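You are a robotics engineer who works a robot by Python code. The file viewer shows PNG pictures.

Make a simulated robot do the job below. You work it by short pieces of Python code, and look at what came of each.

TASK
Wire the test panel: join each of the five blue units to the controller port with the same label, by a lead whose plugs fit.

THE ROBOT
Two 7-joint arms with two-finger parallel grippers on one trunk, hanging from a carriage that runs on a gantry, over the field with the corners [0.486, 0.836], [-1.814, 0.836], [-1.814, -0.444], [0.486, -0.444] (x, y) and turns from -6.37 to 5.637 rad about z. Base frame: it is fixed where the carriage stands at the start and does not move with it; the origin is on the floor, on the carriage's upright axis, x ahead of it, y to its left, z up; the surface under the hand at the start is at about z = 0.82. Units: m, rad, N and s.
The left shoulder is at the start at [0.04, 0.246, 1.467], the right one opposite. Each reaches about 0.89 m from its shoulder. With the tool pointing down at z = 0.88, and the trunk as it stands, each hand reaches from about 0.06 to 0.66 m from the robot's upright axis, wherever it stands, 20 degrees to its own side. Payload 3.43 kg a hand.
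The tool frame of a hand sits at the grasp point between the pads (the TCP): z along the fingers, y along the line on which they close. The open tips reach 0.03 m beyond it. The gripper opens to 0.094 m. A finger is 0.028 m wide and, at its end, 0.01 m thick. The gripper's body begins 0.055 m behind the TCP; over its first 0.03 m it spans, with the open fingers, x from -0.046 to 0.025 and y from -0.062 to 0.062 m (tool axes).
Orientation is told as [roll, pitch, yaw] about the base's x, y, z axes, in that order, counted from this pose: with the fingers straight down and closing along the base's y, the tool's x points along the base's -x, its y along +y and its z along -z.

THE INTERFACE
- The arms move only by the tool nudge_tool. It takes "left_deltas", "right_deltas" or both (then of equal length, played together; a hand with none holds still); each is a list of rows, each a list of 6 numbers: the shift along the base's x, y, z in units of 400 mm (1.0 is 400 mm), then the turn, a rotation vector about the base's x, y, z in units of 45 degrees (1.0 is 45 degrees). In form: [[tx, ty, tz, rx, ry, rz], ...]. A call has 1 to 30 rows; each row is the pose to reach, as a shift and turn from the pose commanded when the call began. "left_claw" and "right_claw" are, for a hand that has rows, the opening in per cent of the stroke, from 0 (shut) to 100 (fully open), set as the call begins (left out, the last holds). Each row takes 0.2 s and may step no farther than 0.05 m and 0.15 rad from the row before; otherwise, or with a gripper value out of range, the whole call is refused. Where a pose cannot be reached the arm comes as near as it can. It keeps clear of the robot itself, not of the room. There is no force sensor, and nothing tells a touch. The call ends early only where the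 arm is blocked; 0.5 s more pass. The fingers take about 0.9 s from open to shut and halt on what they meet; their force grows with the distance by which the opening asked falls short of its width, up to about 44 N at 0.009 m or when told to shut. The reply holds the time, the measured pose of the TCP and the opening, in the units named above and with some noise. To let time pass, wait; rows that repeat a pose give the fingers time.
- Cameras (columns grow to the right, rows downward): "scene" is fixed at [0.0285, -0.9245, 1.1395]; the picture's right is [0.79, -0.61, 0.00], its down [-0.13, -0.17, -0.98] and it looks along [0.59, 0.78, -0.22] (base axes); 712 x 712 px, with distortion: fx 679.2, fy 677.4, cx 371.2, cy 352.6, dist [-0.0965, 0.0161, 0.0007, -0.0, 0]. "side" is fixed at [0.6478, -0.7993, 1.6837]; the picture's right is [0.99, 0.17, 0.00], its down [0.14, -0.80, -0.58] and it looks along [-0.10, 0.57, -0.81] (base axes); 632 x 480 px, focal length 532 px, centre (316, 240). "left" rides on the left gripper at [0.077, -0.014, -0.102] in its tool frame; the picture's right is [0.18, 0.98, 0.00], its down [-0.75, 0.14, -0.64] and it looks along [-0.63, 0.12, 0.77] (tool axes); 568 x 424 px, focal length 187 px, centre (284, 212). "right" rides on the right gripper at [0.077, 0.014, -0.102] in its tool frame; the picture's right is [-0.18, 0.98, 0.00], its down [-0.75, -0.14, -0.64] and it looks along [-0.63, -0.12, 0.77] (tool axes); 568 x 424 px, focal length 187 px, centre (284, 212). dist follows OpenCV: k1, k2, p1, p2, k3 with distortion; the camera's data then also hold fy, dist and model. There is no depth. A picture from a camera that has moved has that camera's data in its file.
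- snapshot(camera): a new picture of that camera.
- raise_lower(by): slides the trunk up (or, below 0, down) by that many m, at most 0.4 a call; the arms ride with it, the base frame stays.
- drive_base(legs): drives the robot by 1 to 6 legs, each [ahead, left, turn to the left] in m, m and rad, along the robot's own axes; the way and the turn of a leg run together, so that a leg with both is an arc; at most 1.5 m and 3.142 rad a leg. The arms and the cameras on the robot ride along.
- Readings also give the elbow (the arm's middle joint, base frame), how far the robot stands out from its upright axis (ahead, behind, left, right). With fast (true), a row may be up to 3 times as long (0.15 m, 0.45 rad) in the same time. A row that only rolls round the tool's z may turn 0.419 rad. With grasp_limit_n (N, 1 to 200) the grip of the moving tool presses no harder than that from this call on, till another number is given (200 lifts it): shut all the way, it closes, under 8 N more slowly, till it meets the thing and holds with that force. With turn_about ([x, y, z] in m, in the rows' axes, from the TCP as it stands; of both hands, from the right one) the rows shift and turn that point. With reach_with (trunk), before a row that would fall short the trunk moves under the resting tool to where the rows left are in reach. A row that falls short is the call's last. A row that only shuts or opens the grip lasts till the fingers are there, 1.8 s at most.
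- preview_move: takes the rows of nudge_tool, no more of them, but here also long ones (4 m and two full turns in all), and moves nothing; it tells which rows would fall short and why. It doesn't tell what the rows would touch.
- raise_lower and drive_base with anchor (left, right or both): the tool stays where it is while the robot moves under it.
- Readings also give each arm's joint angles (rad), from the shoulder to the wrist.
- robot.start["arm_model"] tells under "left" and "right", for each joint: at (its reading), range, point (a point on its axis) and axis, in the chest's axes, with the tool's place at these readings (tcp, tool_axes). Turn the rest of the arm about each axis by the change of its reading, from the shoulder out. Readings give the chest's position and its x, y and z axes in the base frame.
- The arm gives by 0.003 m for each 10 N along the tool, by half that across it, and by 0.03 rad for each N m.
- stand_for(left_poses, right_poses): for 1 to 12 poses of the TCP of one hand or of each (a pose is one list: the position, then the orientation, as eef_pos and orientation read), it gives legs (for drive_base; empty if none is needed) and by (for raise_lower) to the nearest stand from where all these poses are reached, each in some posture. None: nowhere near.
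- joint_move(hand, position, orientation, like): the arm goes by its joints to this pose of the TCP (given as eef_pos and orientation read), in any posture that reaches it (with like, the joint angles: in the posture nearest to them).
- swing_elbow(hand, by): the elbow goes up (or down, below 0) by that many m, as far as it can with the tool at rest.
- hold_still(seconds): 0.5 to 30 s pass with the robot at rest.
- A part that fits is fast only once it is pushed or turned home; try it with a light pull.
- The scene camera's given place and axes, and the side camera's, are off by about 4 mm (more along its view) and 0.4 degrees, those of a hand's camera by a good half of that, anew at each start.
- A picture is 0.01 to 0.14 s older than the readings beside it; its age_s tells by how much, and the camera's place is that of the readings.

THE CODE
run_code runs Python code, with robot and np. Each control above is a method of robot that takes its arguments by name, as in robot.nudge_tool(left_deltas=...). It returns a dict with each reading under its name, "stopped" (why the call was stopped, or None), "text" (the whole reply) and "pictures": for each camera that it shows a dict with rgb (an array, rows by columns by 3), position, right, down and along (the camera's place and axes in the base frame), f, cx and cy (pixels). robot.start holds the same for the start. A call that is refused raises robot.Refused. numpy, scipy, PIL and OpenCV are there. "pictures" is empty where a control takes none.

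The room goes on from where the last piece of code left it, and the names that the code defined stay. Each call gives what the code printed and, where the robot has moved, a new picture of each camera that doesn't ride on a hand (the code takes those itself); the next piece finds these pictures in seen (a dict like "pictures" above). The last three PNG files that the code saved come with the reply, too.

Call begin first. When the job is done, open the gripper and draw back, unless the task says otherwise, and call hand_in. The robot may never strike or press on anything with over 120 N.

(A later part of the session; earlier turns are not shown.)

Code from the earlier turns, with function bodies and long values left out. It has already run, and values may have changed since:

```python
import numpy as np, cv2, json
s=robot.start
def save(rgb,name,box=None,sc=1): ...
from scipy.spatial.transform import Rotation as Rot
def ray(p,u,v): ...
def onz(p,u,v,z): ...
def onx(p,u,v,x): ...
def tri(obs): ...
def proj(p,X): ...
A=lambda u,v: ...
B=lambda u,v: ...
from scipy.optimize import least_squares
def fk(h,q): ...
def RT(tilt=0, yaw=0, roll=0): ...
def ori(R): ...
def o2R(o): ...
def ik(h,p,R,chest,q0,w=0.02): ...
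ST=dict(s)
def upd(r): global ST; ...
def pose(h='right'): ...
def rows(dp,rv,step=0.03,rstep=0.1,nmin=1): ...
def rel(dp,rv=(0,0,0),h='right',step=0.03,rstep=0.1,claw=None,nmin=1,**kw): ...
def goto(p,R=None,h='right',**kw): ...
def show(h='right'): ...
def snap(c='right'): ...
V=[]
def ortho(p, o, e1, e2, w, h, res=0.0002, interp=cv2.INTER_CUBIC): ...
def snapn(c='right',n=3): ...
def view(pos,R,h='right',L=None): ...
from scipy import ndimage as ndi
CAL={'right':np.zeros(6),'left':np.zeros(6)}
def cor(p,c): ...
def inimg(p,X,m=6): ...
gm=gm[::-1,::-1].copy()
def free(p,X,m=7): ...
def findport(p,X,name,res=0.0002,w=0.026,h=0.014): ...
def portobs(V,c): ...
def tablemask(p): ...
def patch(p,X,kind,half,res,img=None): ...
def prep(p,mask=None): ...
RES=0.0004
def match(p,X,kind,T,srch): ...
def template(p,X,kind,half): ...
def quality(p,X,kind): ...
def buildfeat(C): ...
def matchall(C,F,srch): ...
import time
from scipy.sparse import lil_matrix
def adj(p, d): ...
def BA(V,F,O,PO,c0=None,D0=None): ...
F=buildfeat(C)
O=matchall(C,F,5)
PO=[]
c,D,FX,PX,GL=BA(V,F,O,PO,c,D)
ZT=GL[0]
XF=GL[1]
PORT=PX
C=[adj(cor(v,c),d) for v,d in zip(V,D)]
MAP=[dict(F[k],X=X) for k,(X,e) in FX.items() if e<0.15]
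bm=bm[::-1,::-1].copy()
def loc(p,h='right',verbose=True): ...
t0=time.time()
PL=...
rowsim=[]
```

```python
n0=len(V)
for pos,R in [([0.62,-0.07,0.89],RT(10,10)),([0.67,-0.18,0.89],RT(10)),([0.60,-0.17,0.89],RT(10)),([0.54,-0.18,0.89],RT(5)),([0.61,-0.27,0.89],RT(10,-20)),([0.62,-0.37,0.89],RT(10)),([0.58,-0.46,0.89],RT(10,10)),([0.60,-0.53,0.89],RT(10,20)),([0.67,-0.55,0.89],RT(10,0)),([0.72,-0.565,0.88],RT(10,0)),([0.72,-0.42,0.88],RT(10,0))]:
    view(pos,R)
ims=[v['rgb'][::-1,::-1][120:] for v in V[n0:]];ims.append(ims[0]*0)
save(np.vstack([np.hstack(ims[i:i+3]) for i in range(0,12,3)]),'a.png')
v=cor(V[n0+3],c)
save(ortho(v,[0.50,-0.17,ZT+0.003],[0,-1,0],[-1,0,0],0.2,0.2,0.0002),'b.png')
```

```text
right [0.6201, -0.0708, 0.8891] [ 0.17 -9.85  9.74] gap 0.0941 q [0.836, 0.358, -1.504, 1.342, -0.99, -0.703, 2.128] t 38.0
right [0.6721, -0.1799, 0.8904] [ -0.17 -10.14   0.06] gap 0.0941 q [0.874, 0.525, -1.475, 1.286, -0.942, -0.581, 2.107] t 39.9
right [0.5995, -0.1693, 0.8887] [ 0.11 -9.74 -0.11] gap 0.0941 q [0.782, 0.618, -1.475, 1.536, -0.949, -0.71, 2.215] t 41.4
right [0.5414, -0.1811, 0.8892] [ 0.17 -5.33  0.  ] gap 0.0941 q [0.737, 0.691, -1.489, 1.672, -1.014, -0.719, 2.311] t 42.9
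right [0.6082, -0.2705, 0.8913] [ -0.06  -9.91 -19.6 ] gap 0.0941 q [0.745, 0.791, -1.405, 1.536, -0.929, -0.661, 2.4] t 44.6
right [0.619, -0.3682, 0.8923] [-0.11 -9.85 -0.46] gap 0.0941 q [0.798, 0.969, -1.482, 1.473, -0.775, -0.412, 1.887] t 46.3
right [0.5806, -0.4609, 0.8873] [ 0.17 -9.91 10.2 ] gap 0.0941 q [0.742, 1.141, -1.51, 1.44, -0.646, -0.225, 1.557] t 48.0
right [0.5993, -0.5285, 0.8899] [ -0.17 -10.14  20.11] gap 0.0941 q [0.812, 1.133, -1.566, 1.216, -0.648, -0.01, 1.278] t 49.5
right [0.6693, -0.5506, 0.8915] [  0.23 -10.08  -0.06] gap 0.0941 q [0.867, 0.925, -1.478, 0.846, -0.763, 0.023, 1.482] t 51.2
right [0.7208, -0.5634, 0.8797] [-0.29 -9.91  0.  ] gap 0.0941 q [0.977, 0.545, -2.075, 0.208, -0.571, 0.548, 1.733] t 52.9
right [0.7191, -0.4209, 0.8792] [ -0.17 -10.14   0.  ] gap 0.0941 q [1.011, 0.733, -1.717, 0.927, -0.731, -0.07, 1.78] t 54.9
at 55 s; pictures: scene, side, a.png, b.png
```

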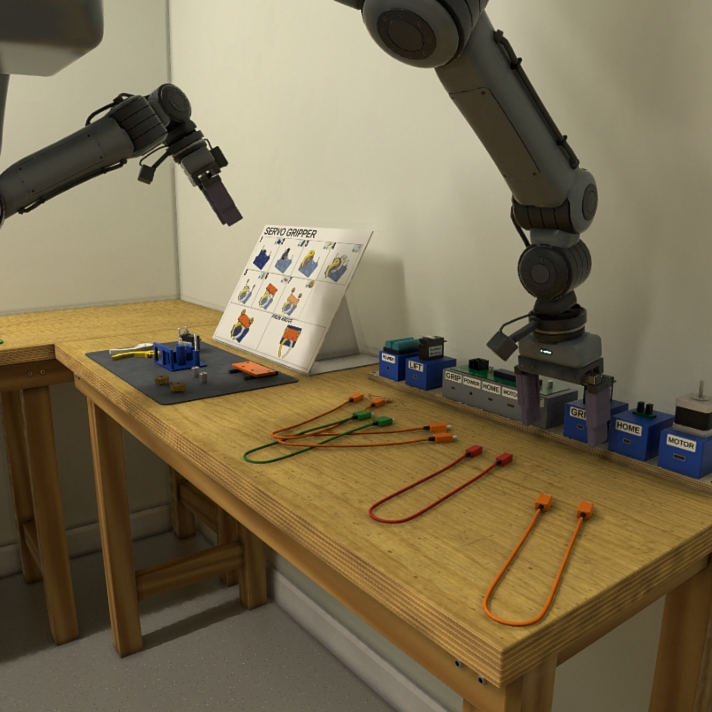

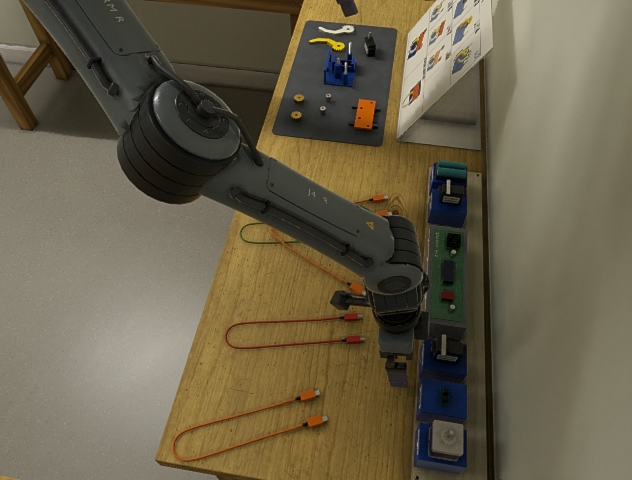

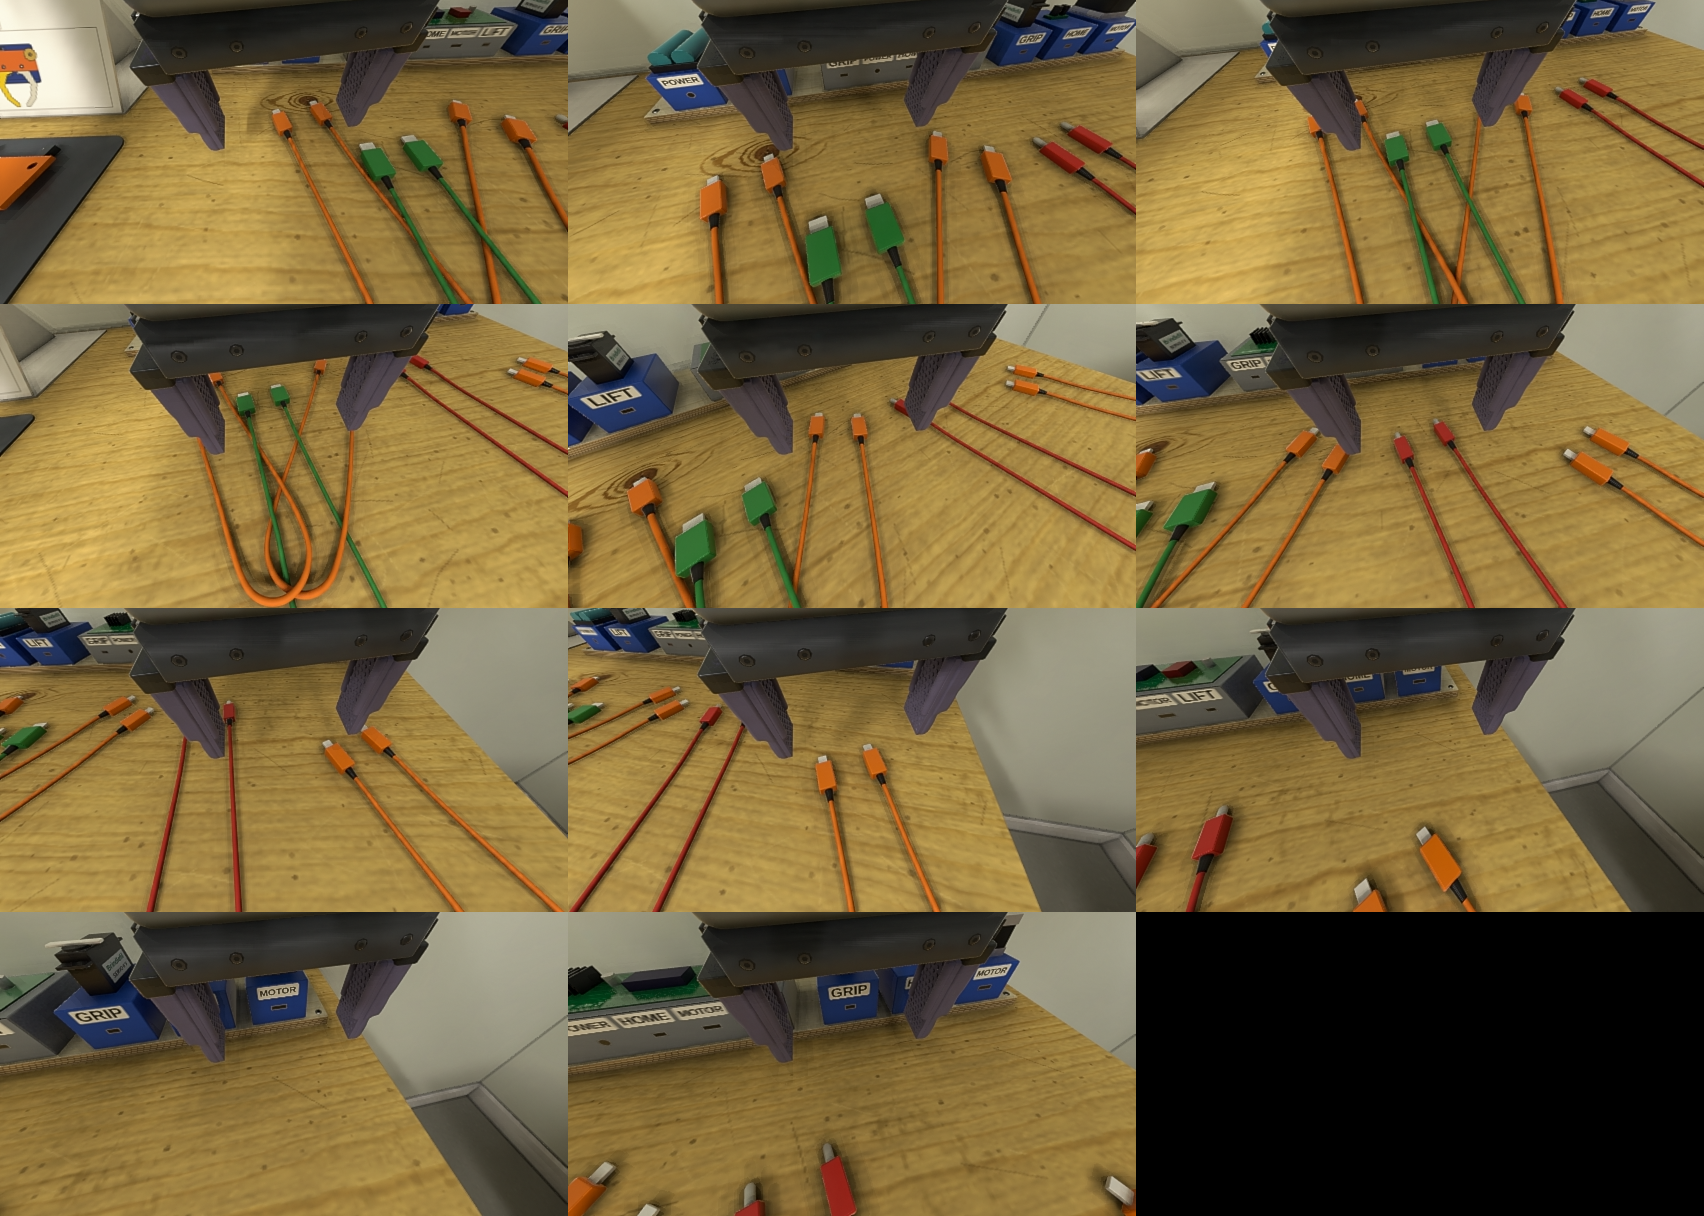

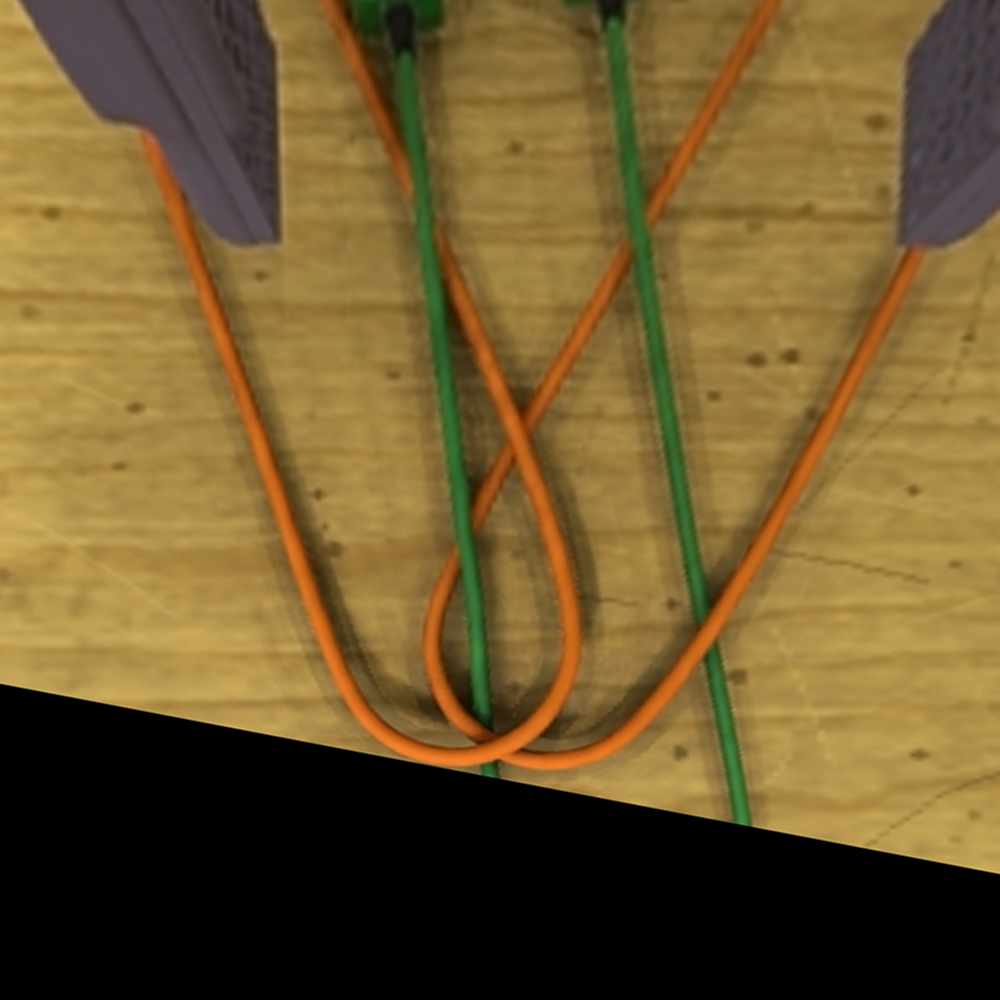

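```python
t0=time.time()
for v in V[n0:]: prep(v)
D=np.vstack([D]+[loc(v,verbose=False)['d'] for v in V[n0:]])
C=[adj(cor(v,c),d) for v,d in zip(V,D)]
def buildfeat(C):
    F=[]
    cand=[(np.array([x,y,ZT]),'t',(22,22)) for x in np.arange(0.7345,0.46,-0.0155) for y in np.arange(-0.615,0.07,0.018)]
    for n,X in PORT.items():
        cand.append((X.copy(),'f',(22,11)))
        for dy in(-0.008,0.008): cand.append((X+[0.0004,dy,0.017],'f',(19,17)))
    for X,kind,half in cand:
        qs=[quality(p,X,kind) for p in C]
        for i in np.argsort(qs)[::-1][:7]:
            if qs[i]<=10: break
            T=template(C[i],X,kind,half)
            if T is not None:
                F.append(dict(X=X,kind=kind,T=T,ref=i,q=qs[i]));break
    return F
F=buildfeat(C);O=matchall(C,F,6);PO=[]
for n,X in PORT.items():
    for i,p in enumerate(C):
        if free(p,X,9) and quality(p,X,'f')>17:
            Y,im,sz=findport(p,X,n)
            if Y is not None: PO.append((n,i,proj(p,Y)[0],Y,sz))
c,D,FX,PX,GL=BA(V,F,O,PO,c,D)
CAL['right']=c;ZT=GL[0];XF=GL[1];PORT=PX
C=[adj(cor(v,c),d) for v,d in zip(V,D)]
MAP=[dict(F[k],X=X) for k,(X,e) in FX.items() if e<0.15]
print(len(MAP),time.time()-t0,ZT);print((D*1000).round(1))
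for k,v in PORT.items():print(k,(v*1000).round(2))
```

```text
median px 0.03473325158946286 90% 0.11738974602759081 globals [0.8208 0.7565 0.0004 0.0004] c [ 0.0001 -0.0041  0.0013  0.0012 -0.0002 -0.0004  0.0005]
sd [0.8584 1.1645 1.0348 1.1218 1.1478 1.0428 0.6172 1.2649 0.906  1.1533 0.0423]
409 21.14334750175476 0.820807296560662
[[-1.3  1.2 -0.8  0.3 -0.4  0.1]
 [-0.8 -0.3 -0.7  0.2  0.5 -0.7]
 [-0.7  1.6  0.6 -0.  -0.1  0.3]
 [ 1.  -0.9 -1.2 -0.3 -0.5  0.8]
 [ 0.5  0.3 -0.5 -0.8 -0.1 -0. ]
 [-0.2 -1.3  1.   0.8  0.1  0.8]
 [ 1.3  1.6 -0.1 -0.6 -0.4 -0.8]
 [ 0.8  0.5 -0.5 -0.7  0.7 -0.8]
 [ 0.8 -0.6 -1.8  1.7  0.1  0.2]
 [-0.5 -1.4 -2.3  0.6 -1.   0.6]
 [-1.1  0.5 -0.1 -0.3  0.6  0.2]
 [ 1.3  0.8 -0.1 -1.  -0.2 -1.8]
 [ 1.3 -0.1  1.6  0.4 -0.5  0.1]
 [ 0.1  0.5 -1.5 -1.4 -0.6  0.6]
 [ 1.1 -0.9 -0.5 -0.  -0.2 -0.3]
 [-0.8 -0.5  0.9 -1.   0.8  0. ]
 [ 0.5 -0.   0.7  0.1  1.  -0. ]
 [-0.8  0.9  0.   0.2  0.1  0.1]
 [-0.6 -1.  -0.7  0.5 -0.2 -0.1]
 [-1.2 -0.1  1.4  0.9  0.5 -0.4]
 [-0.4  0.1 -1.1 -0.7 -0.4  0.5]
 [ 0.2 -0.5 -0.4  0.9  0.7 -0.2]
 [ 0.4  1.3  0.2 -0.2  0.2 -0.1]
 [-0.8 -1.9  0.2  0.6 -0.8  0.9]]
uPOWER [756.58 -22.13 852.73]
uLIFT [756.56 -95.15 852.79]
cGRIP [ 756.52 -185.06  852.79]
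cPOWER [ 756.51 -225.02  852.77]
cHOME [ 756.49 -265.01  852.78]
cMOTOR [ 756.48 -304.94  852.76]
cLIFT [ 756.46 -344.95  852.8 ]
uGRIP [ 756.43 -424.91  852.78]
uHOME [ 756.41 -494.8   852.84]
uMOTOR [ 756.38 -564.75  852.8 ]
at 55 s; pictures: none, as the robot has not moved
```

```python
from scipy.spatial import ConvexHull
SG=np.array([[a,b,cc] for a in(-1,1) for b in(-1,1) for cc in(-1,1)],float)
def chroma(p,col):
    k='ch'+col
    if k not in p:
        r,g,b=[p['rgb'][...,i].astype(np.float32)+4 for i in range(3)]
        p[k]=(g/(r+g)) if col=='g' else (r/(r+g))
    return p[k]
THR={'o':0.61,'r':0.68,'g':0.56}
def PR(b): return Rot.from_euler('xyz',[b[5],b[4],b[3]]).as_matrix()   # b: x,y,z,yaw,pitch,roll
def corners(b,dim): return b[:3]+(SG*np.array(dim)/2)@PR(b).T
def edgeobs(p,b,dim,col,rng=4):
    Cn=corners(b,dim);uv=proj(p,Cn);hv=ConvexHull(uv).vertices;cen=uv.mean(0);ch=chroma(p,col);out=[]
    ss=np.arange(-rng,rng+0.01,0.25)
    for i,j in zip(hv,np.roll(hv,-1)):
        L=np.linalg.norm(uv[j]-uv[i]);t=(uv[j]-uv[i])/L;n=np.array([t[1],-t[0]])
        if n@(uv[i]-cen)<0:n=-n
        for a in np.arange(1.5,L-1.5,1.0):
            m=uv[i]+a*t;P=m+ss[:,None]*n
            if P.min()<2 or P[:,0].max()>565 or P[:,1].max()>421: continue
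            v=ndi.map_coordinates(ch,[P[:,1]-.5,P[:,0]-.5],order=1)
            ins=v[:6].max();o=np.median(v[-5:])
            if ins<THR[col] or o>THR[col]-0.02 or ins-o<0.06: continue
            th=(np.median(v[:8])+o)/2 if np.median(v[:8])>THR[col] else (ins+o)/2
            k=np.where((v[:-1]>=th)&(v[1:]<th))[0]
            if len(k)==0: continue
            k=k[-1];sv=ss[k]+0.25*(v[k]-th)/(v[k]-v[k+1])
            out.append((i,j,*(m+sv*n),np.sign(n@np.array([t[1],-t[0]]))))
    return np.array(out).reshape(-1,5)
def edgeres(p,b,dim,E,bias=0):
    uv=proj(p,corners(b,dim));i=E[:,0].astype(int);j=E[:,1].astype(int)
    t=uv[j]-uv[i];t/=np.linalg.norm(t,axis=1)[:,None]
    return ((E[:,2:4]-uv[i])*np.c_[t[:,1],-t[:,0]]).sum(1)*E[:,4]-bias
def fitplug(views,b0,dim0,col,freedim=False,prior=(.01,.01,.002,.3,.1,.1),rngs=(6,4,3,3),bias=0):
    b=np.array(b0,float);dim=np.array(dim0,float);b0=b.copy()
    for rng in rngs:
        Es=[edgeobs(p,b,dim,col,rng) for p in views]
        def f(x):
            dm=x[6:9] if freedim else dim
            return np.concatenate([edgeres(p,x[:6],dm,E,x[9] if freedim else bias)/0.4 for p,E in zip(views,Es) if len(E)]+[(x[:6]-b0)/np.array(prior)])
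        r=least_squares(f,np.r_[b,dim,0] if freedim else b,loss='soft_l1',x_scale=np.r_[[1e-3]*3,[.05]*3,[1e-3]*3,1] if freedim else np.r_[[1e-3]*3,[.05]*3])
        b=r.x[:6]
        if freedim: dim=r.x[6:9];bias=r.x[9]
    return b,dim,np.median(np.abs(r.fun))*.4,sum(len(E) for E in Es),bias
DIM={'o':[0.022,0.013,0.009],'r':[0.023,0.010,0.010],'g':[0.022,0.018,0.009]}
YAW={'o1a':20,'o1b':20,'ga':8,'gb':8,'o2a':-28,'o2b':-28,'ra':12,'rb':12,'o3a':24,'o3b':24}
PB={}
for n in PL:
    X=np.r_[PL[n],ZT+0.0045];X[0]-=0.001
    vs=[p for p in C if free(p,X,25) and quality(p,X,'t')>22]
    b,dim,e,ne,bias=fitplug(vs,np.r_[X,np.radians(YAW[n]),0,0],DIM[n[0]],n[0],True,rngs=(8,6,4,3,3))
    PB[n]=b
    print(n,len(vs),(b[:2]*1000).round(1),'z',((b[2]-ZT)*1000).round(2),np.degrees(b[3:]).round(1),(dim*1000).round(2),round(e,2),ne,round(bias,2))
```

```text
o1a 5 [653.8 -67.5] z 5.22 [20.5  0.1  3.7] [22.53 13.39  7.41] 0.17 528 0.68
o1b 7 [ 665.3 -109.6] z 4.87 [20.1  0.2  1.3] [22.71 12.91  8.16] 0.16 677 0.59
ga 5 [ 606.2 -146.7] z 5.12 [ 6.2  3.  -2. ] [22.99 17.69  8.61] 0.16 550 -0.09
gb 7 [ 612.8 -188.1] z 5.38 [6.5 2.2 0.3] [23.89 17.84  8.89] 0.1 800 -0.62
o2a 7 [ 659.6 -254.6] z 4.8 [-27.7   0.4  -0.1] [22.96 13.    8.02] 0.13 789 0.54
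o2b 7 [ 634.6 -291.6] z 5.17 [-24.7  -0.4  -1.4] [23.7  13.76  7.03] 0.18 773 0.5
ra 7 [ 631.4 -353.3] z 4.97 [13.1  0.5 -1.5] [23.63 11.65  7.97] 0.09 747 -0.02
rb 8 [ 641.5 -396.2] z 4.95 [13.2  0.3 -2.2] [23.27 11.28  8.02] 0.09 924 0.16
o3a 4 [ 579.6 -507.7] z 4.97 [24.9  1.  -4.5] [24.33 14.76  7.26] 0.17 384 -0.03
o3b 5 [ 598.5 -547.4] z 4.98 [25.6  1.1 -0.1] [24.93 15.07  8.7 ] 0.15 522 -0.37
at 55 s; pictures: none, as the robot has not moved
```

```python
def overlay(p,boxes,X,half=32,sc=7,pts=[],flip=True,gain=1.0):
    u,v=proj(p,X)[0];u0=int(u)-half;v0=int(v)-half
    big=cv2.copyMakeBorder(p['rgb'],100,100,100,100,cv2.BORDER_CONSTANT)
    im=cv2.resize(big[v0+100:v0+100+2*half,u0+100:u0+100+2*half],None,fx=sc,fy=sc,interpolation=cv2.INTER_CUBIC)
    im=np.clip(im*gain,0,255).astype(np.uint8)
    for Cn,colr in boxes:
        uv=((proj(p,Cn)-[u0,v0])*sc-0.5)*16
        for i in range(8):
            for j in range(i):
                if np.abs(SG[i]-SG[j]).sum()==2: cv2.line(im,tuple(uv[i].astype(int)),tuple(uv[j].astype(int)),colr,1,cv2.LINE_AA,4)
    for P,colr in pts:
        uv=((proj(p,P)[0]-[u0,v0])*sc-0.5)*16;cv2.circle(im,tuple(uv.astype(int)),32,colr,-1,cv2.LINE_AA,4)
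    return im[::-1,::-1] if flip else im
DIM={'o':[0.024,0.014,0.010],'r':[0.024,0.012,0.010],'g':[0.024,0.018,0.010]}
TIP={'o':[0.007,0.008,0.003],'r':[0.009,0.0055,0.0055],'g':[0.008,0.0125,0.003]}
def tipbox(b,col):
    t=b.copy();t[:3]=b[:3]+PR(b)[:,0]*(DIM[col][0]/2+TIP[col][0]/2);return corners(t,TIP[col])
rowsim=[]
for n in ['o2a','rb','gb']:
    b=PB[n];X=b[:3]
    vs=sorted([p for p in C if free(p,X,25) and quality(p,X,'t')>15],key=lambda p:(p['position']-X)@PR(b)[:,1])
    vs=[vs[i] for i in np.linspace(0,len(vs)-1,4).round().astype(int)]
    rowsim.append(np.hstack([overlay(p,[(corners(b,DIM[n[0]]),(0,255,255)),(tipbox(b,n[0]),(0,0,255))],X,36,6) for p in vs]))
save(np.vstack(rowsim),'a.png')
```

```text
at 55 s; pictures: a.png
```

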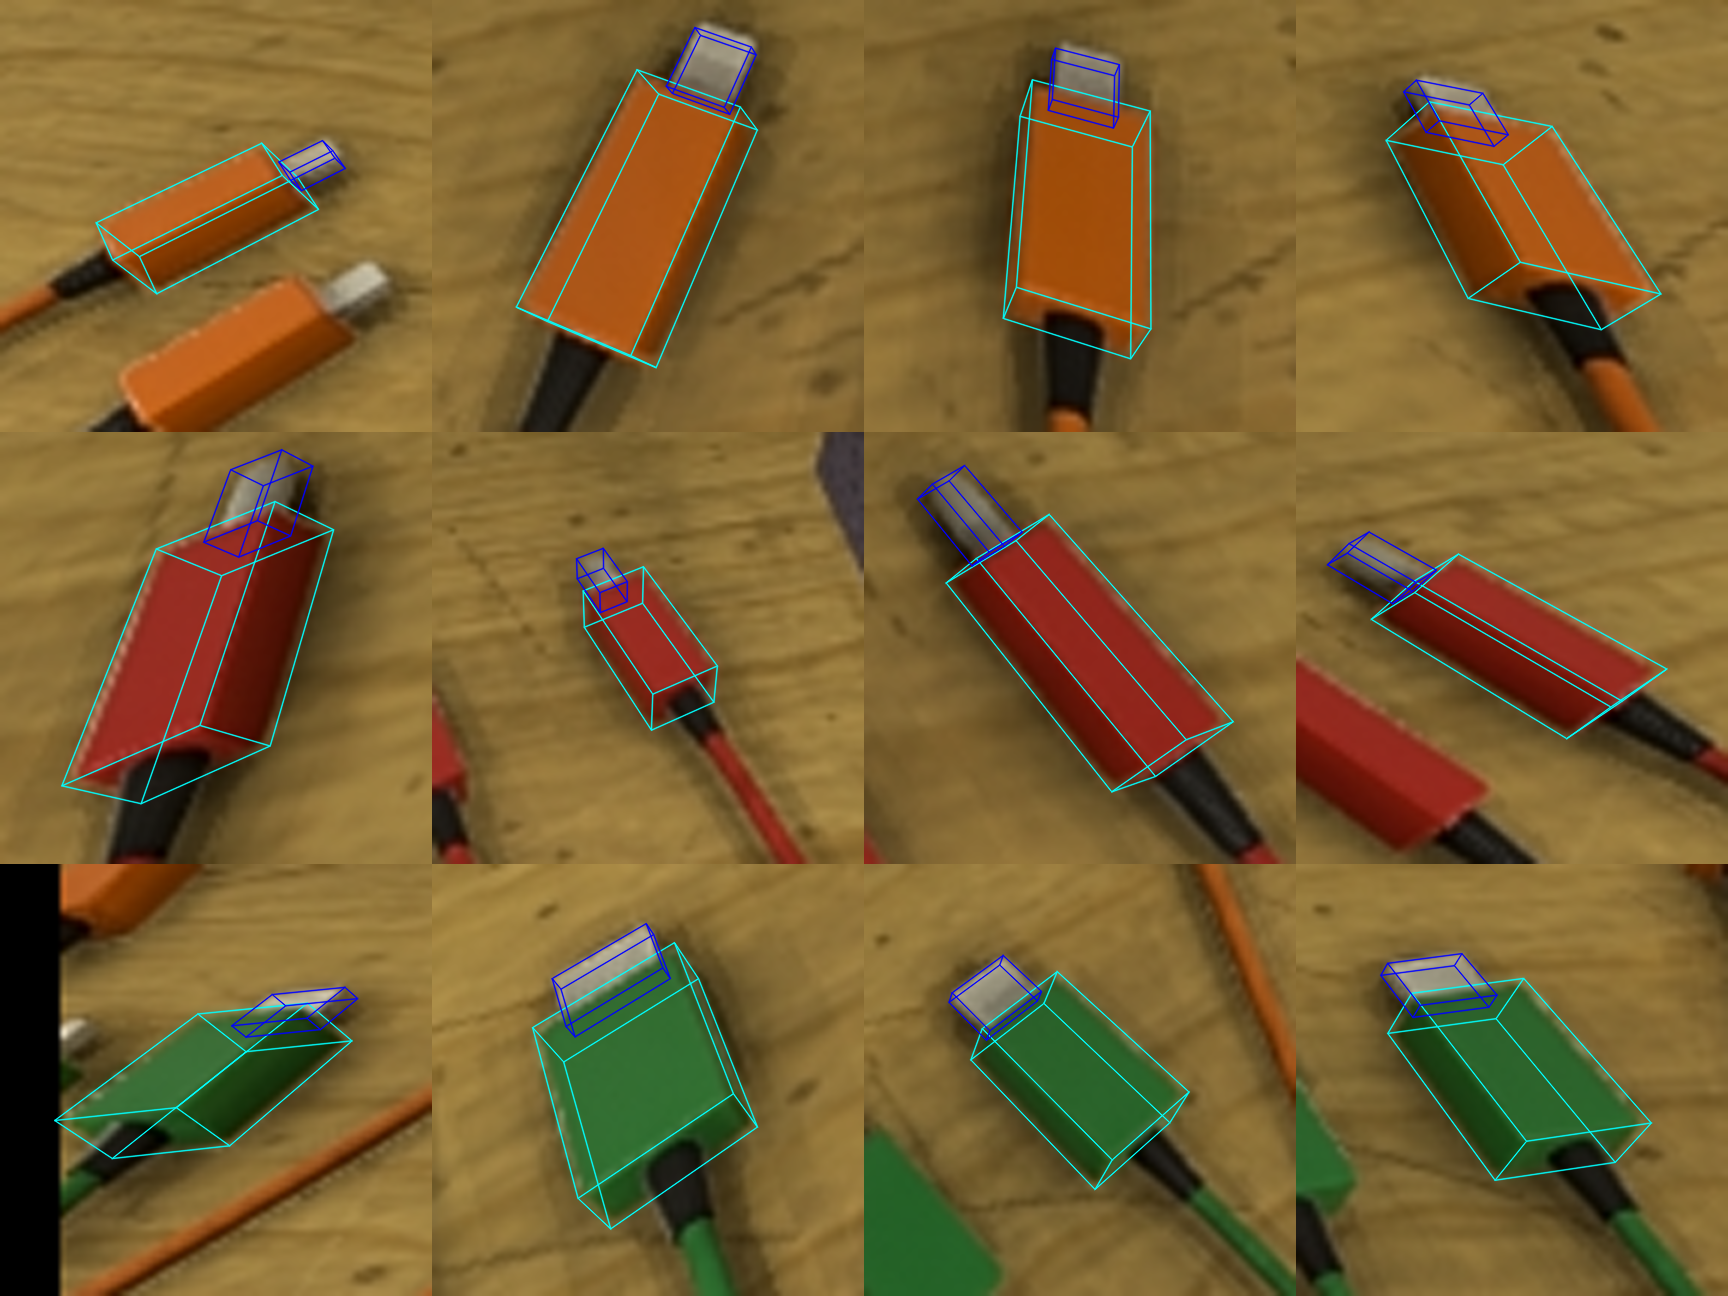

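```python
goto([0.70,-0.35,0.885],RT(8))
def L(n=1,verbose=False,wait=True):
    if wait: upd(robot.hold_still(seconds=0.5))
    return loc(snapn('right',n),verbose=verbose)
def eul(R): return np.degrees(ori(R))
q=L();p0=q['tcp'].copy();r0=pose()[0];cum=np.zeros(3)
for d in [(0,0,.0005),(0,0,.0005),(0,0,-.0005),(0,0,-.0005),(0,0,-.0005),(0,.0005,0),(0,.0005,0),(0,-.0005,0),(0,-.0005,0),(.002,0,0),(.002,0,0),(.004,0,0),(-.004,0,0)]:
    rel(d);cum+=d;q=L()
    print((cum*1e3).round(1),'vis',((q['tcp']-p0)*1e3).round(2),'read',((pose()[0]-r0)*1e3).round(1),eul(q['R']).round(2),q['n'])
FI=[]
for cl in (100,60,30,15):
    rel([0,0,0],claw=cl,nmin=3);upd(robot.hold_still(seconds=0.5));p=snapn();p['gap']=ST['right_finger_gap'];FI.append(p);print(cl,p['gap'])
ims=[cv2.resize(p['rgb'][::-1,::-1][170:290,190:390],None,fx=4,fy=4,interpolation=cv2.INTER_CUBIC) for p in FI]
save(np.clip(np.vstack([np.hstack(ims[:2]),np.hstack(ims[2:])])*1.3,0,255).astype(np.uint8),'a.png')
```

```text
[0.  0.  0.5] vis [-0.01  0.05 -0.01] read [0. 0. 0.] [ 0.31 -8.18 -0.09] 149
[0. 0. 1.] vis [ 0.45 -1.89  1.63] read [ 1.8 -0.4  1. ] [ 0.32 -8.09 -0.14] 150
[0.  0.  0.5] vis [ 0.43 -1.99  1.71] read [ 1.8 -0.4  1. ] [ 0.32 -8.1  -0.13] 152
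[0. 0. 0.] vis [ 0.35 -2.01  1.21] read [ 1.5 -1.3  0.3] [ 0.43 -8.06 -0.25] 149
[ 0.   0.  -0.5] vis [ 1.06 -1.87  1.23] read [ 1.7 -1.1  0.6] [ 0.31 -8.15 -0.22] 150
[ 0.   0.5 -0.5] vis [ 1.09 -2.    1.2 ] read [ 1.7 -1.2  0.6] [ 0.31 -8.04 -0.22] 151
[ 0.   1.  -0.5] vis [ 1.11 -2.01  1.21] read [ 1.7 -1.2  0.6] [ 0.31 -8.15 -0.22] 151
[ 0.   0.5 -0.5] vis [ 1.11 -1.89  1.21] read [ 1.7 -1.1  0.6] [ 0.31 -8.15 -0.22] 151
[ 0.   0.  -0.5] vis [ 1.1  -2.01  1.21] read [ 1.7 -1.2  0.6] [ 0.31 -8.04 -0.22] 151
[ 2.   0.  -0.5] vis [ 1.36 -3.24  0.49] read [ 3.2 -1.  -0.8] [ 0.45 -8.16 -0.16] 152
[ 4.   0.  -0.5] vis [ 5.88 -1.04 -0.28] read [ 7.7 -0.7 -0.6] [ 0.42 -8.23 -0.26] 154
[ 8.   0.  -0.5] vis [ 8.39 -0.46  1.54] read [ 9.  -0.3  0.3] [ 0.37 -8.05 -0.17] 153
[ 4.   0.  -0.5] vis [ 5.09 -0.89 -0.46] read [ 6.2 -0.1  0.3] [ 0.38 -8.06 -0.11] 154
100 0.0941
60 0.0559
30 0.0279
15 0.014
at 75 s; pictures: scene, side, a.png
```

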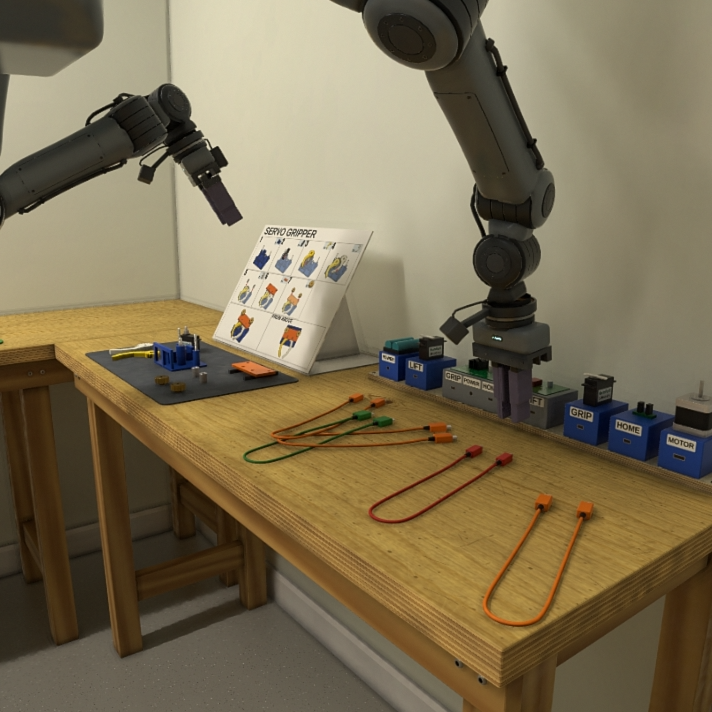

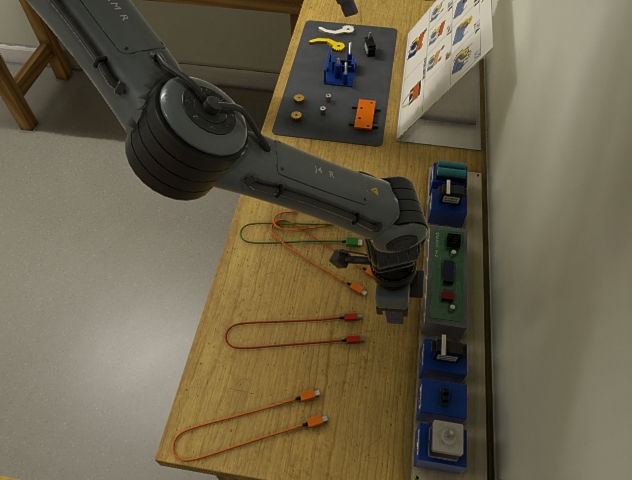

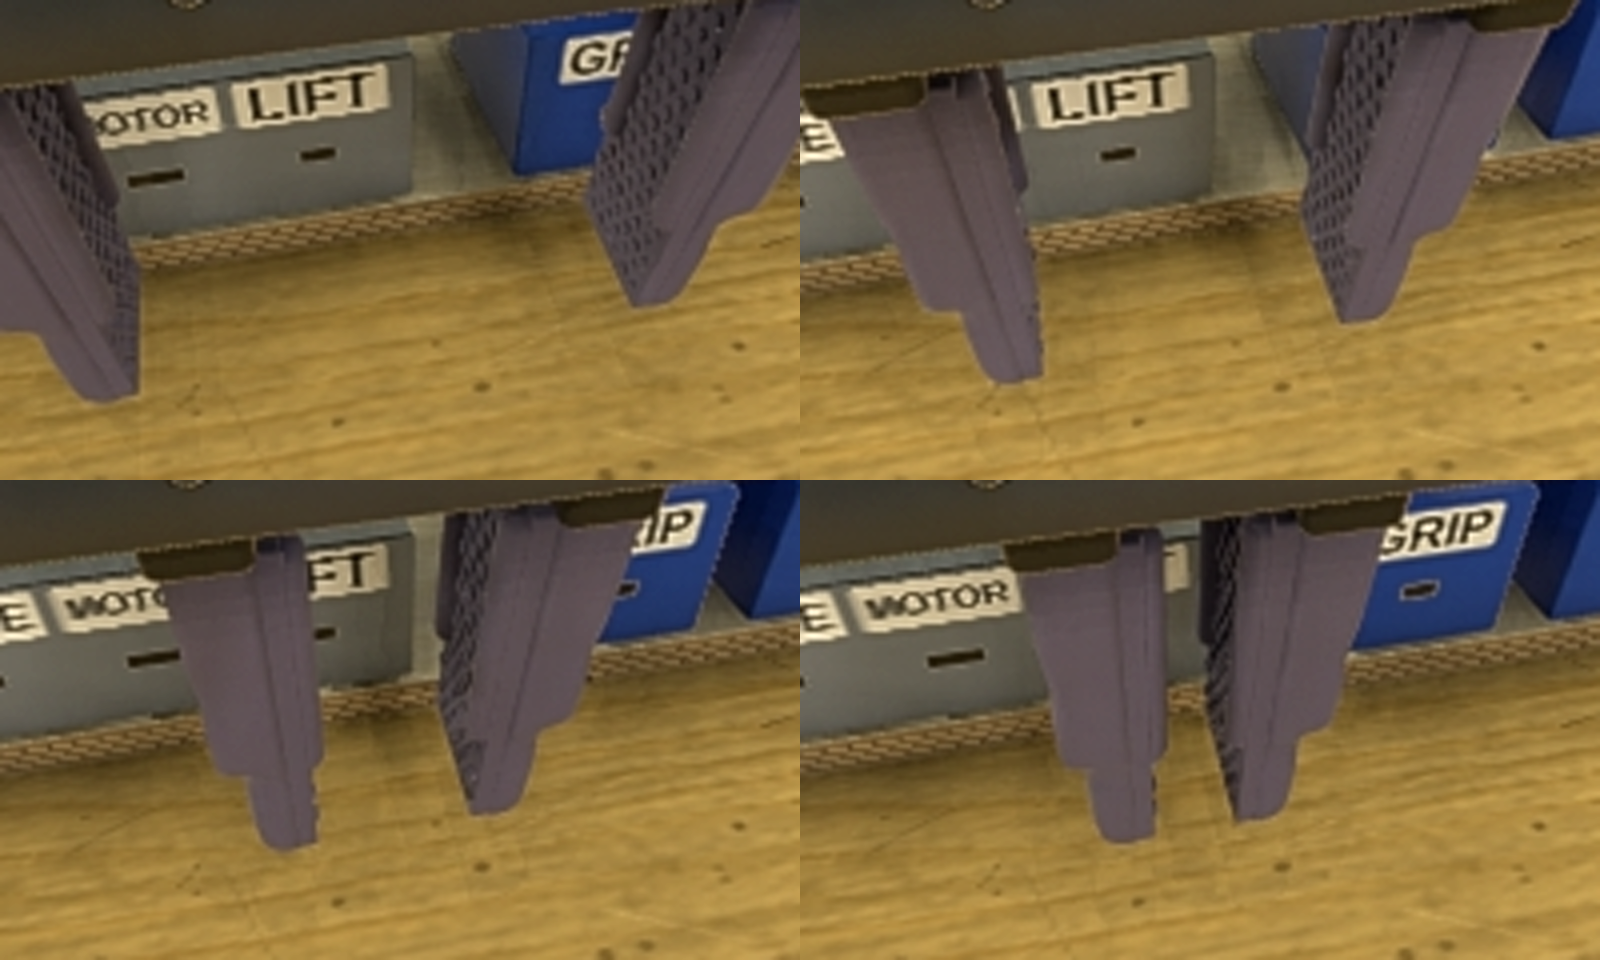

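```python
q=L();p0=q['tcp'].copy();r0=pose()[0];cum=np.zeros(3)
def rep(tag=''):
    q=L()
    print(tag,(cum*1e3).round(1),'vis-cmd',((q['tcp']-p0-cum)*1e3).round(2),'read-cmd',((pose()[0]-r0-cum)*1e3).round(1),eul(q['R']).round(2),ST['right_joint angles'],ST['chest position'],ST['chest axes'][0][1]);return q
def mv(d,**k):
    global cum
    rel(d,**k);cum=cum+np.array(d)
for off in [(0,0,0),(0,0,0),(0,0,0),(0,0.0005,0),(0,0,0.0005),(0,0.0005,0.0005)]:
    mv(np.array([-0.02,0,0])+off,step=0.005);mv([0.02,0,0],step=0.002);rep('rep')
for i in range(8):
    mv([0.002,0,0],step=0.001);rep('step')
```

```text
rep [0. 0. 0.] vis-cmd [ 0.06 -2.05  1.73] read-cmd [-0.1 -2.3 -0.1] [ 0.45 -8.17 -0.25] [1.012, 0.71, -1.684, 1.089, -0.81, -0.194, 1.904] [0.18, -0.0008, 1.4668] 0.0039
rep [0. 0. 0.] vis-cmd [ 0.07 -0.28 -1.42] read-cmd [-0.6 -0.4 -1.7] [ 0.29 -8.19 -0.08] [1.018, 0.705, -1.703, 1.082, -0.799, -0.185, 1.913] [0.1796, 0.001, 1.4694] 0.0039
rep [0. 0. 0.] vis-cmd [ 0.2  -0.93  0.66] read-cmd [ 0.3 -0.3 -0.4] [ 0.39 -8.22 -0.15] [1.011, 0.707, -1.688, 1.08, -0.806, -0.192, 1.904] [0.1796, 0.001, 1.4694] 0.0039
rep [0.  0.5 0. ] vis-cmd [-0.22 -0.92  1.  ] read-cmd [ 0.3 -0.8 -0.2] [ 0.37 -8.17 -0.13] [1.002, 0.707, -1.672, 1.084, -0.812, -0.201, 1.899] [0.1796, 0.001, 1.4694] 0.0039
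rep [0.  0.5 0.5] vis-cmd [-0.7  -1.32  2.23] read-cmd [-0.8 -0.4 -0.4] [ 0.32 -8.26 -0.22] [1.016, 0.709, -1.696, 1.089, -0.805, -0.192, 1.913] [0.1796, 0.001, 1.4691] 0.0039
rep [0. 1. 1.] vis-cmd [-0.36  1.49  0.39] read-cmd [-0.3  0.2 -0.5] [ 0.45 -8.22 -0.24] [1.009, 0.709, -1.681, 1.091, -0.812, -0.199, 1.906] [0.1796, 0.001, 1.4691] 0.0039
step [2. 1. 1.] vis-cmd [-0.21 -1.77  0.88] read-cmd [-0.2 -1.4 -0.6] [ 0.37 -8.19 -0.12] [1.011, 0.703, -1.679, 1.079, -0.813, -0.194, 1.902] [0.1796, 0.001, 1.4691] 0.0039
step [4. 1. 1.] vis-cmd [ 0.57 -0.14 -0.74] read-cmd [ 0.2 -1.  -1.5] [ 0.23 -8.2  -0.15] [1.011, 0.696, -1.679, 1.066, -0.813, -0.19, 1.899] [0.1796, 0.001, 1.4691] 0.0039
step [6. 1. 1.] vis-cmd [-0.77 -0.74  0.28] read-cmd [-0.5  0.2 -1. ] [ 0.31 -8.21 -0.18] [1.012, 0.693, -1.677, 1.059, -0.815, -0.187, 1.895] [0.1796, 0.001, 1.4691] 0.0039
step [8. 1. 1.] vis-cmd [ 1.65 -0.59  1.41] read-cmd [ 0.6 -0.5 -0.1] [ 0.38 -8.21 -0.27] [1.014, 0.686, -1.677, 1.044, -0.817, -0.182, 1.89] [0.1796, 0.001, 1.4691] 0.0039
step [10.  1.  1.] vis-cmd [ 0.02 -1.39  0.76] read-cmd [-0.6 -0.6 -1. ] [ 0.35 -8.24 -0.21] [1.014, 0.681, -1.677, 1.035, -0.819, -0.178, 1.888] [0.1796, 0.001, 1.4691] 0.0039
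step [12.  1.  1.] vis-cmd [ 0.32 -0.73  0.24] read-cmd [-0.4 -1.  -1.4] [ 0.33 -8.19 -0.21] [1.016, 0.674, -1.677, 1.023, -0.819, -0.173, 1.883] [0.1796, 0.001, 1.4691] 0.0039
step [14.  1.  1.] vis-cmd [-1.71 -0.94  0.95] read-cmd [-1.3 -1.2 -0.8] [ 0.38 -8.24 -0.11] [1.018, 0.668, -1.676, 1.011, -0.82, -0.169, 1.88] [0.1796, 0.001, 1.4691] 0.0039
step [16.  1.  1.] vis-cmd [-0.17 -1.26  1.02] read-cmd [-0.6 -1.4 -0.1] [ 0.34 -8.12 -0.17] [1.018, 0.661, -1.676, 0.998, -0.82, -0.164, 1.876] [0.1796, 0.001, 1.4691] 0.0039
at 109 s; pictures: scene, side
```

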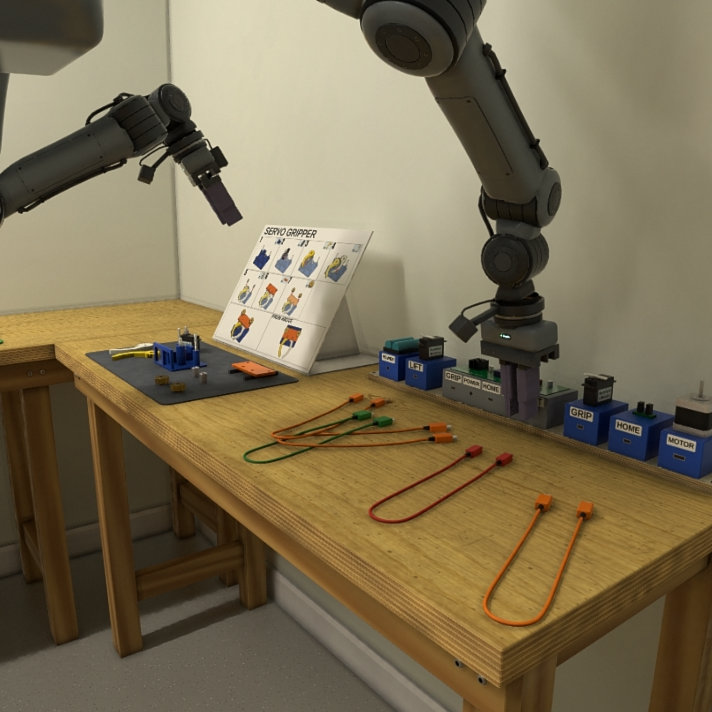

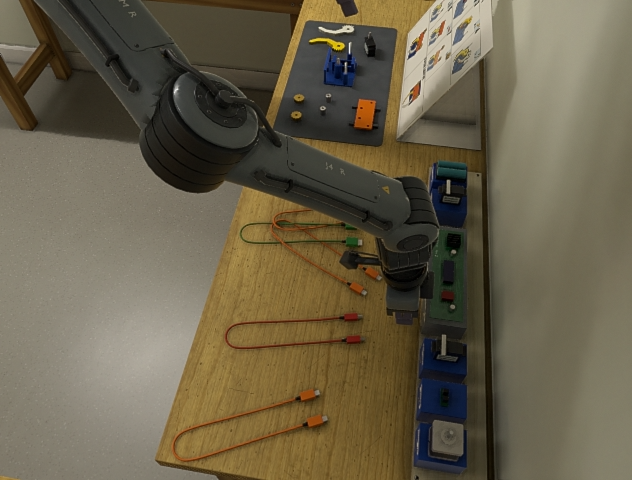

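```python
mv([-0.02,0,0]);q=L();p0=q['tcp'].copy();r0=pose()[0];cum=np.zeros(3)
def lift(dz):
    global cum
    r=upd(robot.raise_lower(by=dz));cum=cum+[0,0,dz];return r
def drv(dx,dy):
    global cum
    r=upd(robot.drive_base(legs=[[dx,dy,0]]));cum=cum+[dx,dy,0];return r
for dz in (0.0005,0.0005,-0.001,0.002,-0.0003):
    try: lift(dz);rep('lift')
    except robot.Refused as e: print(e)
for d in ((0,0.0005),(0,0.001),(0,-0.001),(0.002,0),(0.005,0),(-0.005,0)):
    try: r=drv(*d);rep('drv')
    except robot.Refused as e: print(e)
print(r['text'])
```

```text
lift [0.  0.  0.5] vis-cmd [ 0.21  0.31 -0.84] read-cmd [ 0.9 -0.9  0.4] [ 0.36 -8.32 -0.17] [1.026, 0.719, -1.717, 1.114, -0.799, -0.192, 1.93] [0.1803, -0.0004, 1.4691] 0.0039
lift [0. 0. 1.] vis-cmd [ 0.08  0.46 -1.38] read-cmd [ 0.8 -0.8 -0.1] [ 0.36 -8.32 -0.17] [1.026, 0.719, -1.717, 1.114, -0.799, -0.192, 1.93] [0.1803, -0.0004, 1.4691] 0.0039
lift [0. 0. 0.] vis-cmd [-0.07  2.19 -0.56] read-cmd [1.3 0.  0.4] [ 0.39 -8.07 -0.16] [1.025, 0.716, -1.717, 1.11, -0.798, -0.192, 1.93] [0.1803, -0.0004, 1.4691] 0.0039
lift [0. 0. 2.] vis-cmd [ 1.5  -0.06  1.42] read-cmd [ 0.7 -0.4  2.1] [ 0.35 -8.15 -0.17] [1.026, 0.721, -1.716, 1.117, -0.801, -0.194, 1.932] [0.1803, -0.0004, 1.4691] 0.0039
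lift [0.  0.  1.7] vis-cmd [ 1.58 -0.    1.69] read-cmd [ 0.7 -0.3  2.4] [ 0.35 -8.15 -0.17] [1.026, 0.721, -1.716, 1.117, -0.801, -0.194, 1.932] [0.1803, -0.0004, 1.4691] 0.0039
drv [0.  0.5 1.7] vis-cmd [ 1.56 -0.54  1.69] read-cmd [ 0.7 -0.9  2.4] [ 0.34 -8.04 -0.17] [1.026, 0.721, -1.716, 1.117, -0.801, -0.194, 1.932] [0.1803, -0.0004, 1.4691] 0.0039
drv [0.  1.5 1.7] vis-cmd [-0.85  1.17  0.29] read-cmd [-0.1 -0.4  0.6] [ 0.33 -8.16 -0.24] [1.026, 0.721, -1.716, 1.117, -0.801, -0.194, 1.932] [0.1803, 0.0016, 1.468] 0.0039
drv [0.  0.5 1.7] vis-cmd [-0.42  1.2  -0.  ] read-cmd [-0.1 -0.3 -0.4] [ 0.3  -8.27 -0.15] [1.026, 0.721, -1.716, 1.117, -0.801, -0.194, 1.932] [0.1803, 0.0013, 1.4688] 0.0039
drv [2.  0.5 1.7] vis-cmd [1.13 1.13 0.06] read-cmd [1.1 0.2 1.3] [ 0.35 -8.15 -0.22] [1.026, 0.721, -1.716, 1.117, -0.801, -0.194, 1.932] [0.1818, -0.0003, 1.4683] 0.0039
drv [7.  0.5 1.7] vis-cmd [-0.44  0.36  0.77] read-cmd [-0.5 -1.1  1.2] [ 0.29 -8.22 -0.14] [1.026, 0.721, -1.716, 1.117, -0.801, -0.194, 1.932] [0.186, -0.0001, 1.4677] 0.0039
drv [2.  0.5 1.7] vis-cmd [ 0.21  2.53 -0.56] read-cmd [0.8 0.3 0.7] [ 0.5  -8.21 -0.13] [1.026, 0.721, -1.716, 1.117, -0.801, -0.194, 1.932] [0.1809, 0.001, 1.4681] 0.0039
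time_s: 122.3
left_eef_pos: [0.5593, 0.2009, 1.1328]
left_orientation: [-0.005, -0.518, -0.345]
left_finger_gap: 0.0939
left_joint angles: [-0.265, 0.019, -0.202, 2.419, 0.585, -1.655, -0.73]
left_elbow: [0.1606, 0.2443, 1.1334]
right_eef_pos: [0.701, -0.3495, 0.887]
right_orientation: [0.006, -0.141, -0.003]
right_finger_gap: 0.014
right_joint angles: [1.026, 0.721, -1.716, 1.117, -0.801, -0.194, 1.932]
right_elbow: [0.4558, -0.4442, 1.3194]
trunk travel left (down, up): [-0.701, 0.08]
robot x, y, heading: [0.1785, 0.0009, 0.002]
stands out: [0.556, 0.097, 0.307, 0.516]
chest position: [0.1797, -0.0001, 1.4682]
chest axes: [[1.0, 0.0039, -0.0005], [-0.0039, 1.0, 0.0], [0.0005, 0.0, 1.0]]
at 123 s; pictures: scene, side
```

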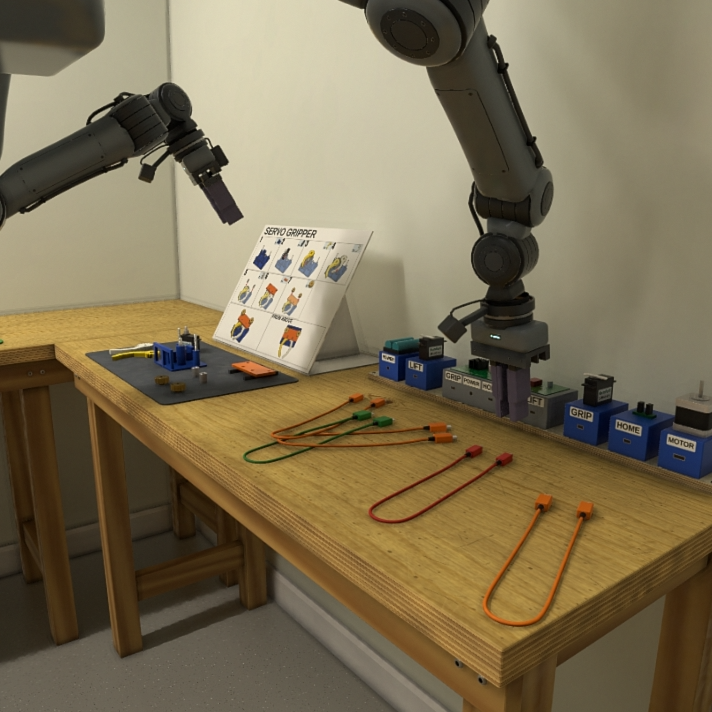

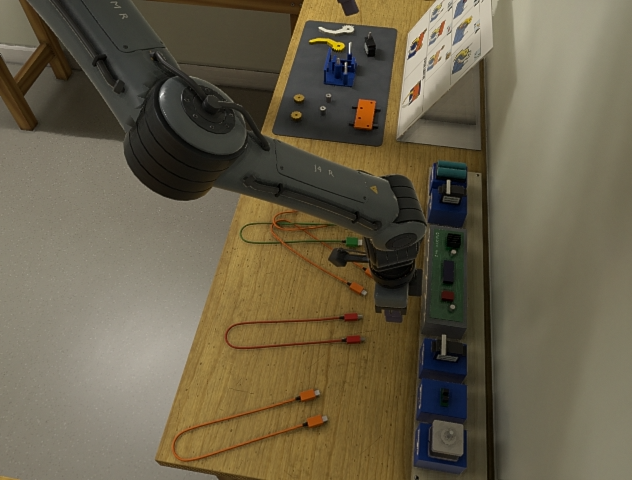

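```python
off=np.array([v['R'].T@(v['position']-v['tcp']) for v in V]);print((off*1e3).round(2)[:10],off.mean(0)*1e3,off.std(0)*1e3)
Rs=Rot.from_matrix([v['R'].T@np.c_[v['right'],v['down'],v['along']] for v in V]);Rm=Rs.mean();print((Rm.inv()*Rs).as_rotvec().std(0)*1e3,Rm.as_matrix())
for k in ('left','right'):
    v=s['pictures'][k];R_=o2R(s[k+'_orientation']);print(R_.T@(v['position']-np.array(s[k+'_eef_pos'])))
```

```text
[[  77.05   13.13 -102.54]
 [  76.25   13.88 -103.4 ]
 [  76.01   13.57 -102.29]
 [  76.56   14.4  -101.05]
 [  75.85   12.46 -101.54]
 [  77.88   14.15 -102.23]
 [  76.62   13.04 -102.03]
 [  76.59   12.73 -103.7 ]
 [  77.88   13.21 -102.92]
 [  76.26   14.31 -102.57]] [  76.5648   13.5899 -102.3347] [0.9177 0.6538 0.7431]
[1.4565 1.5264 1.0918] [[-0.1846 -0.7536 -0.6309]
 [ 0.9828 -0.1415 -0.1185]
 [-0.     -0.642   0.7667]]
[ 0.0771 -0.0156 -0.1027]
[ 0.0778  0.0135 -0.1012]
at 123 s; pictures: none, as the robot has not moved
```

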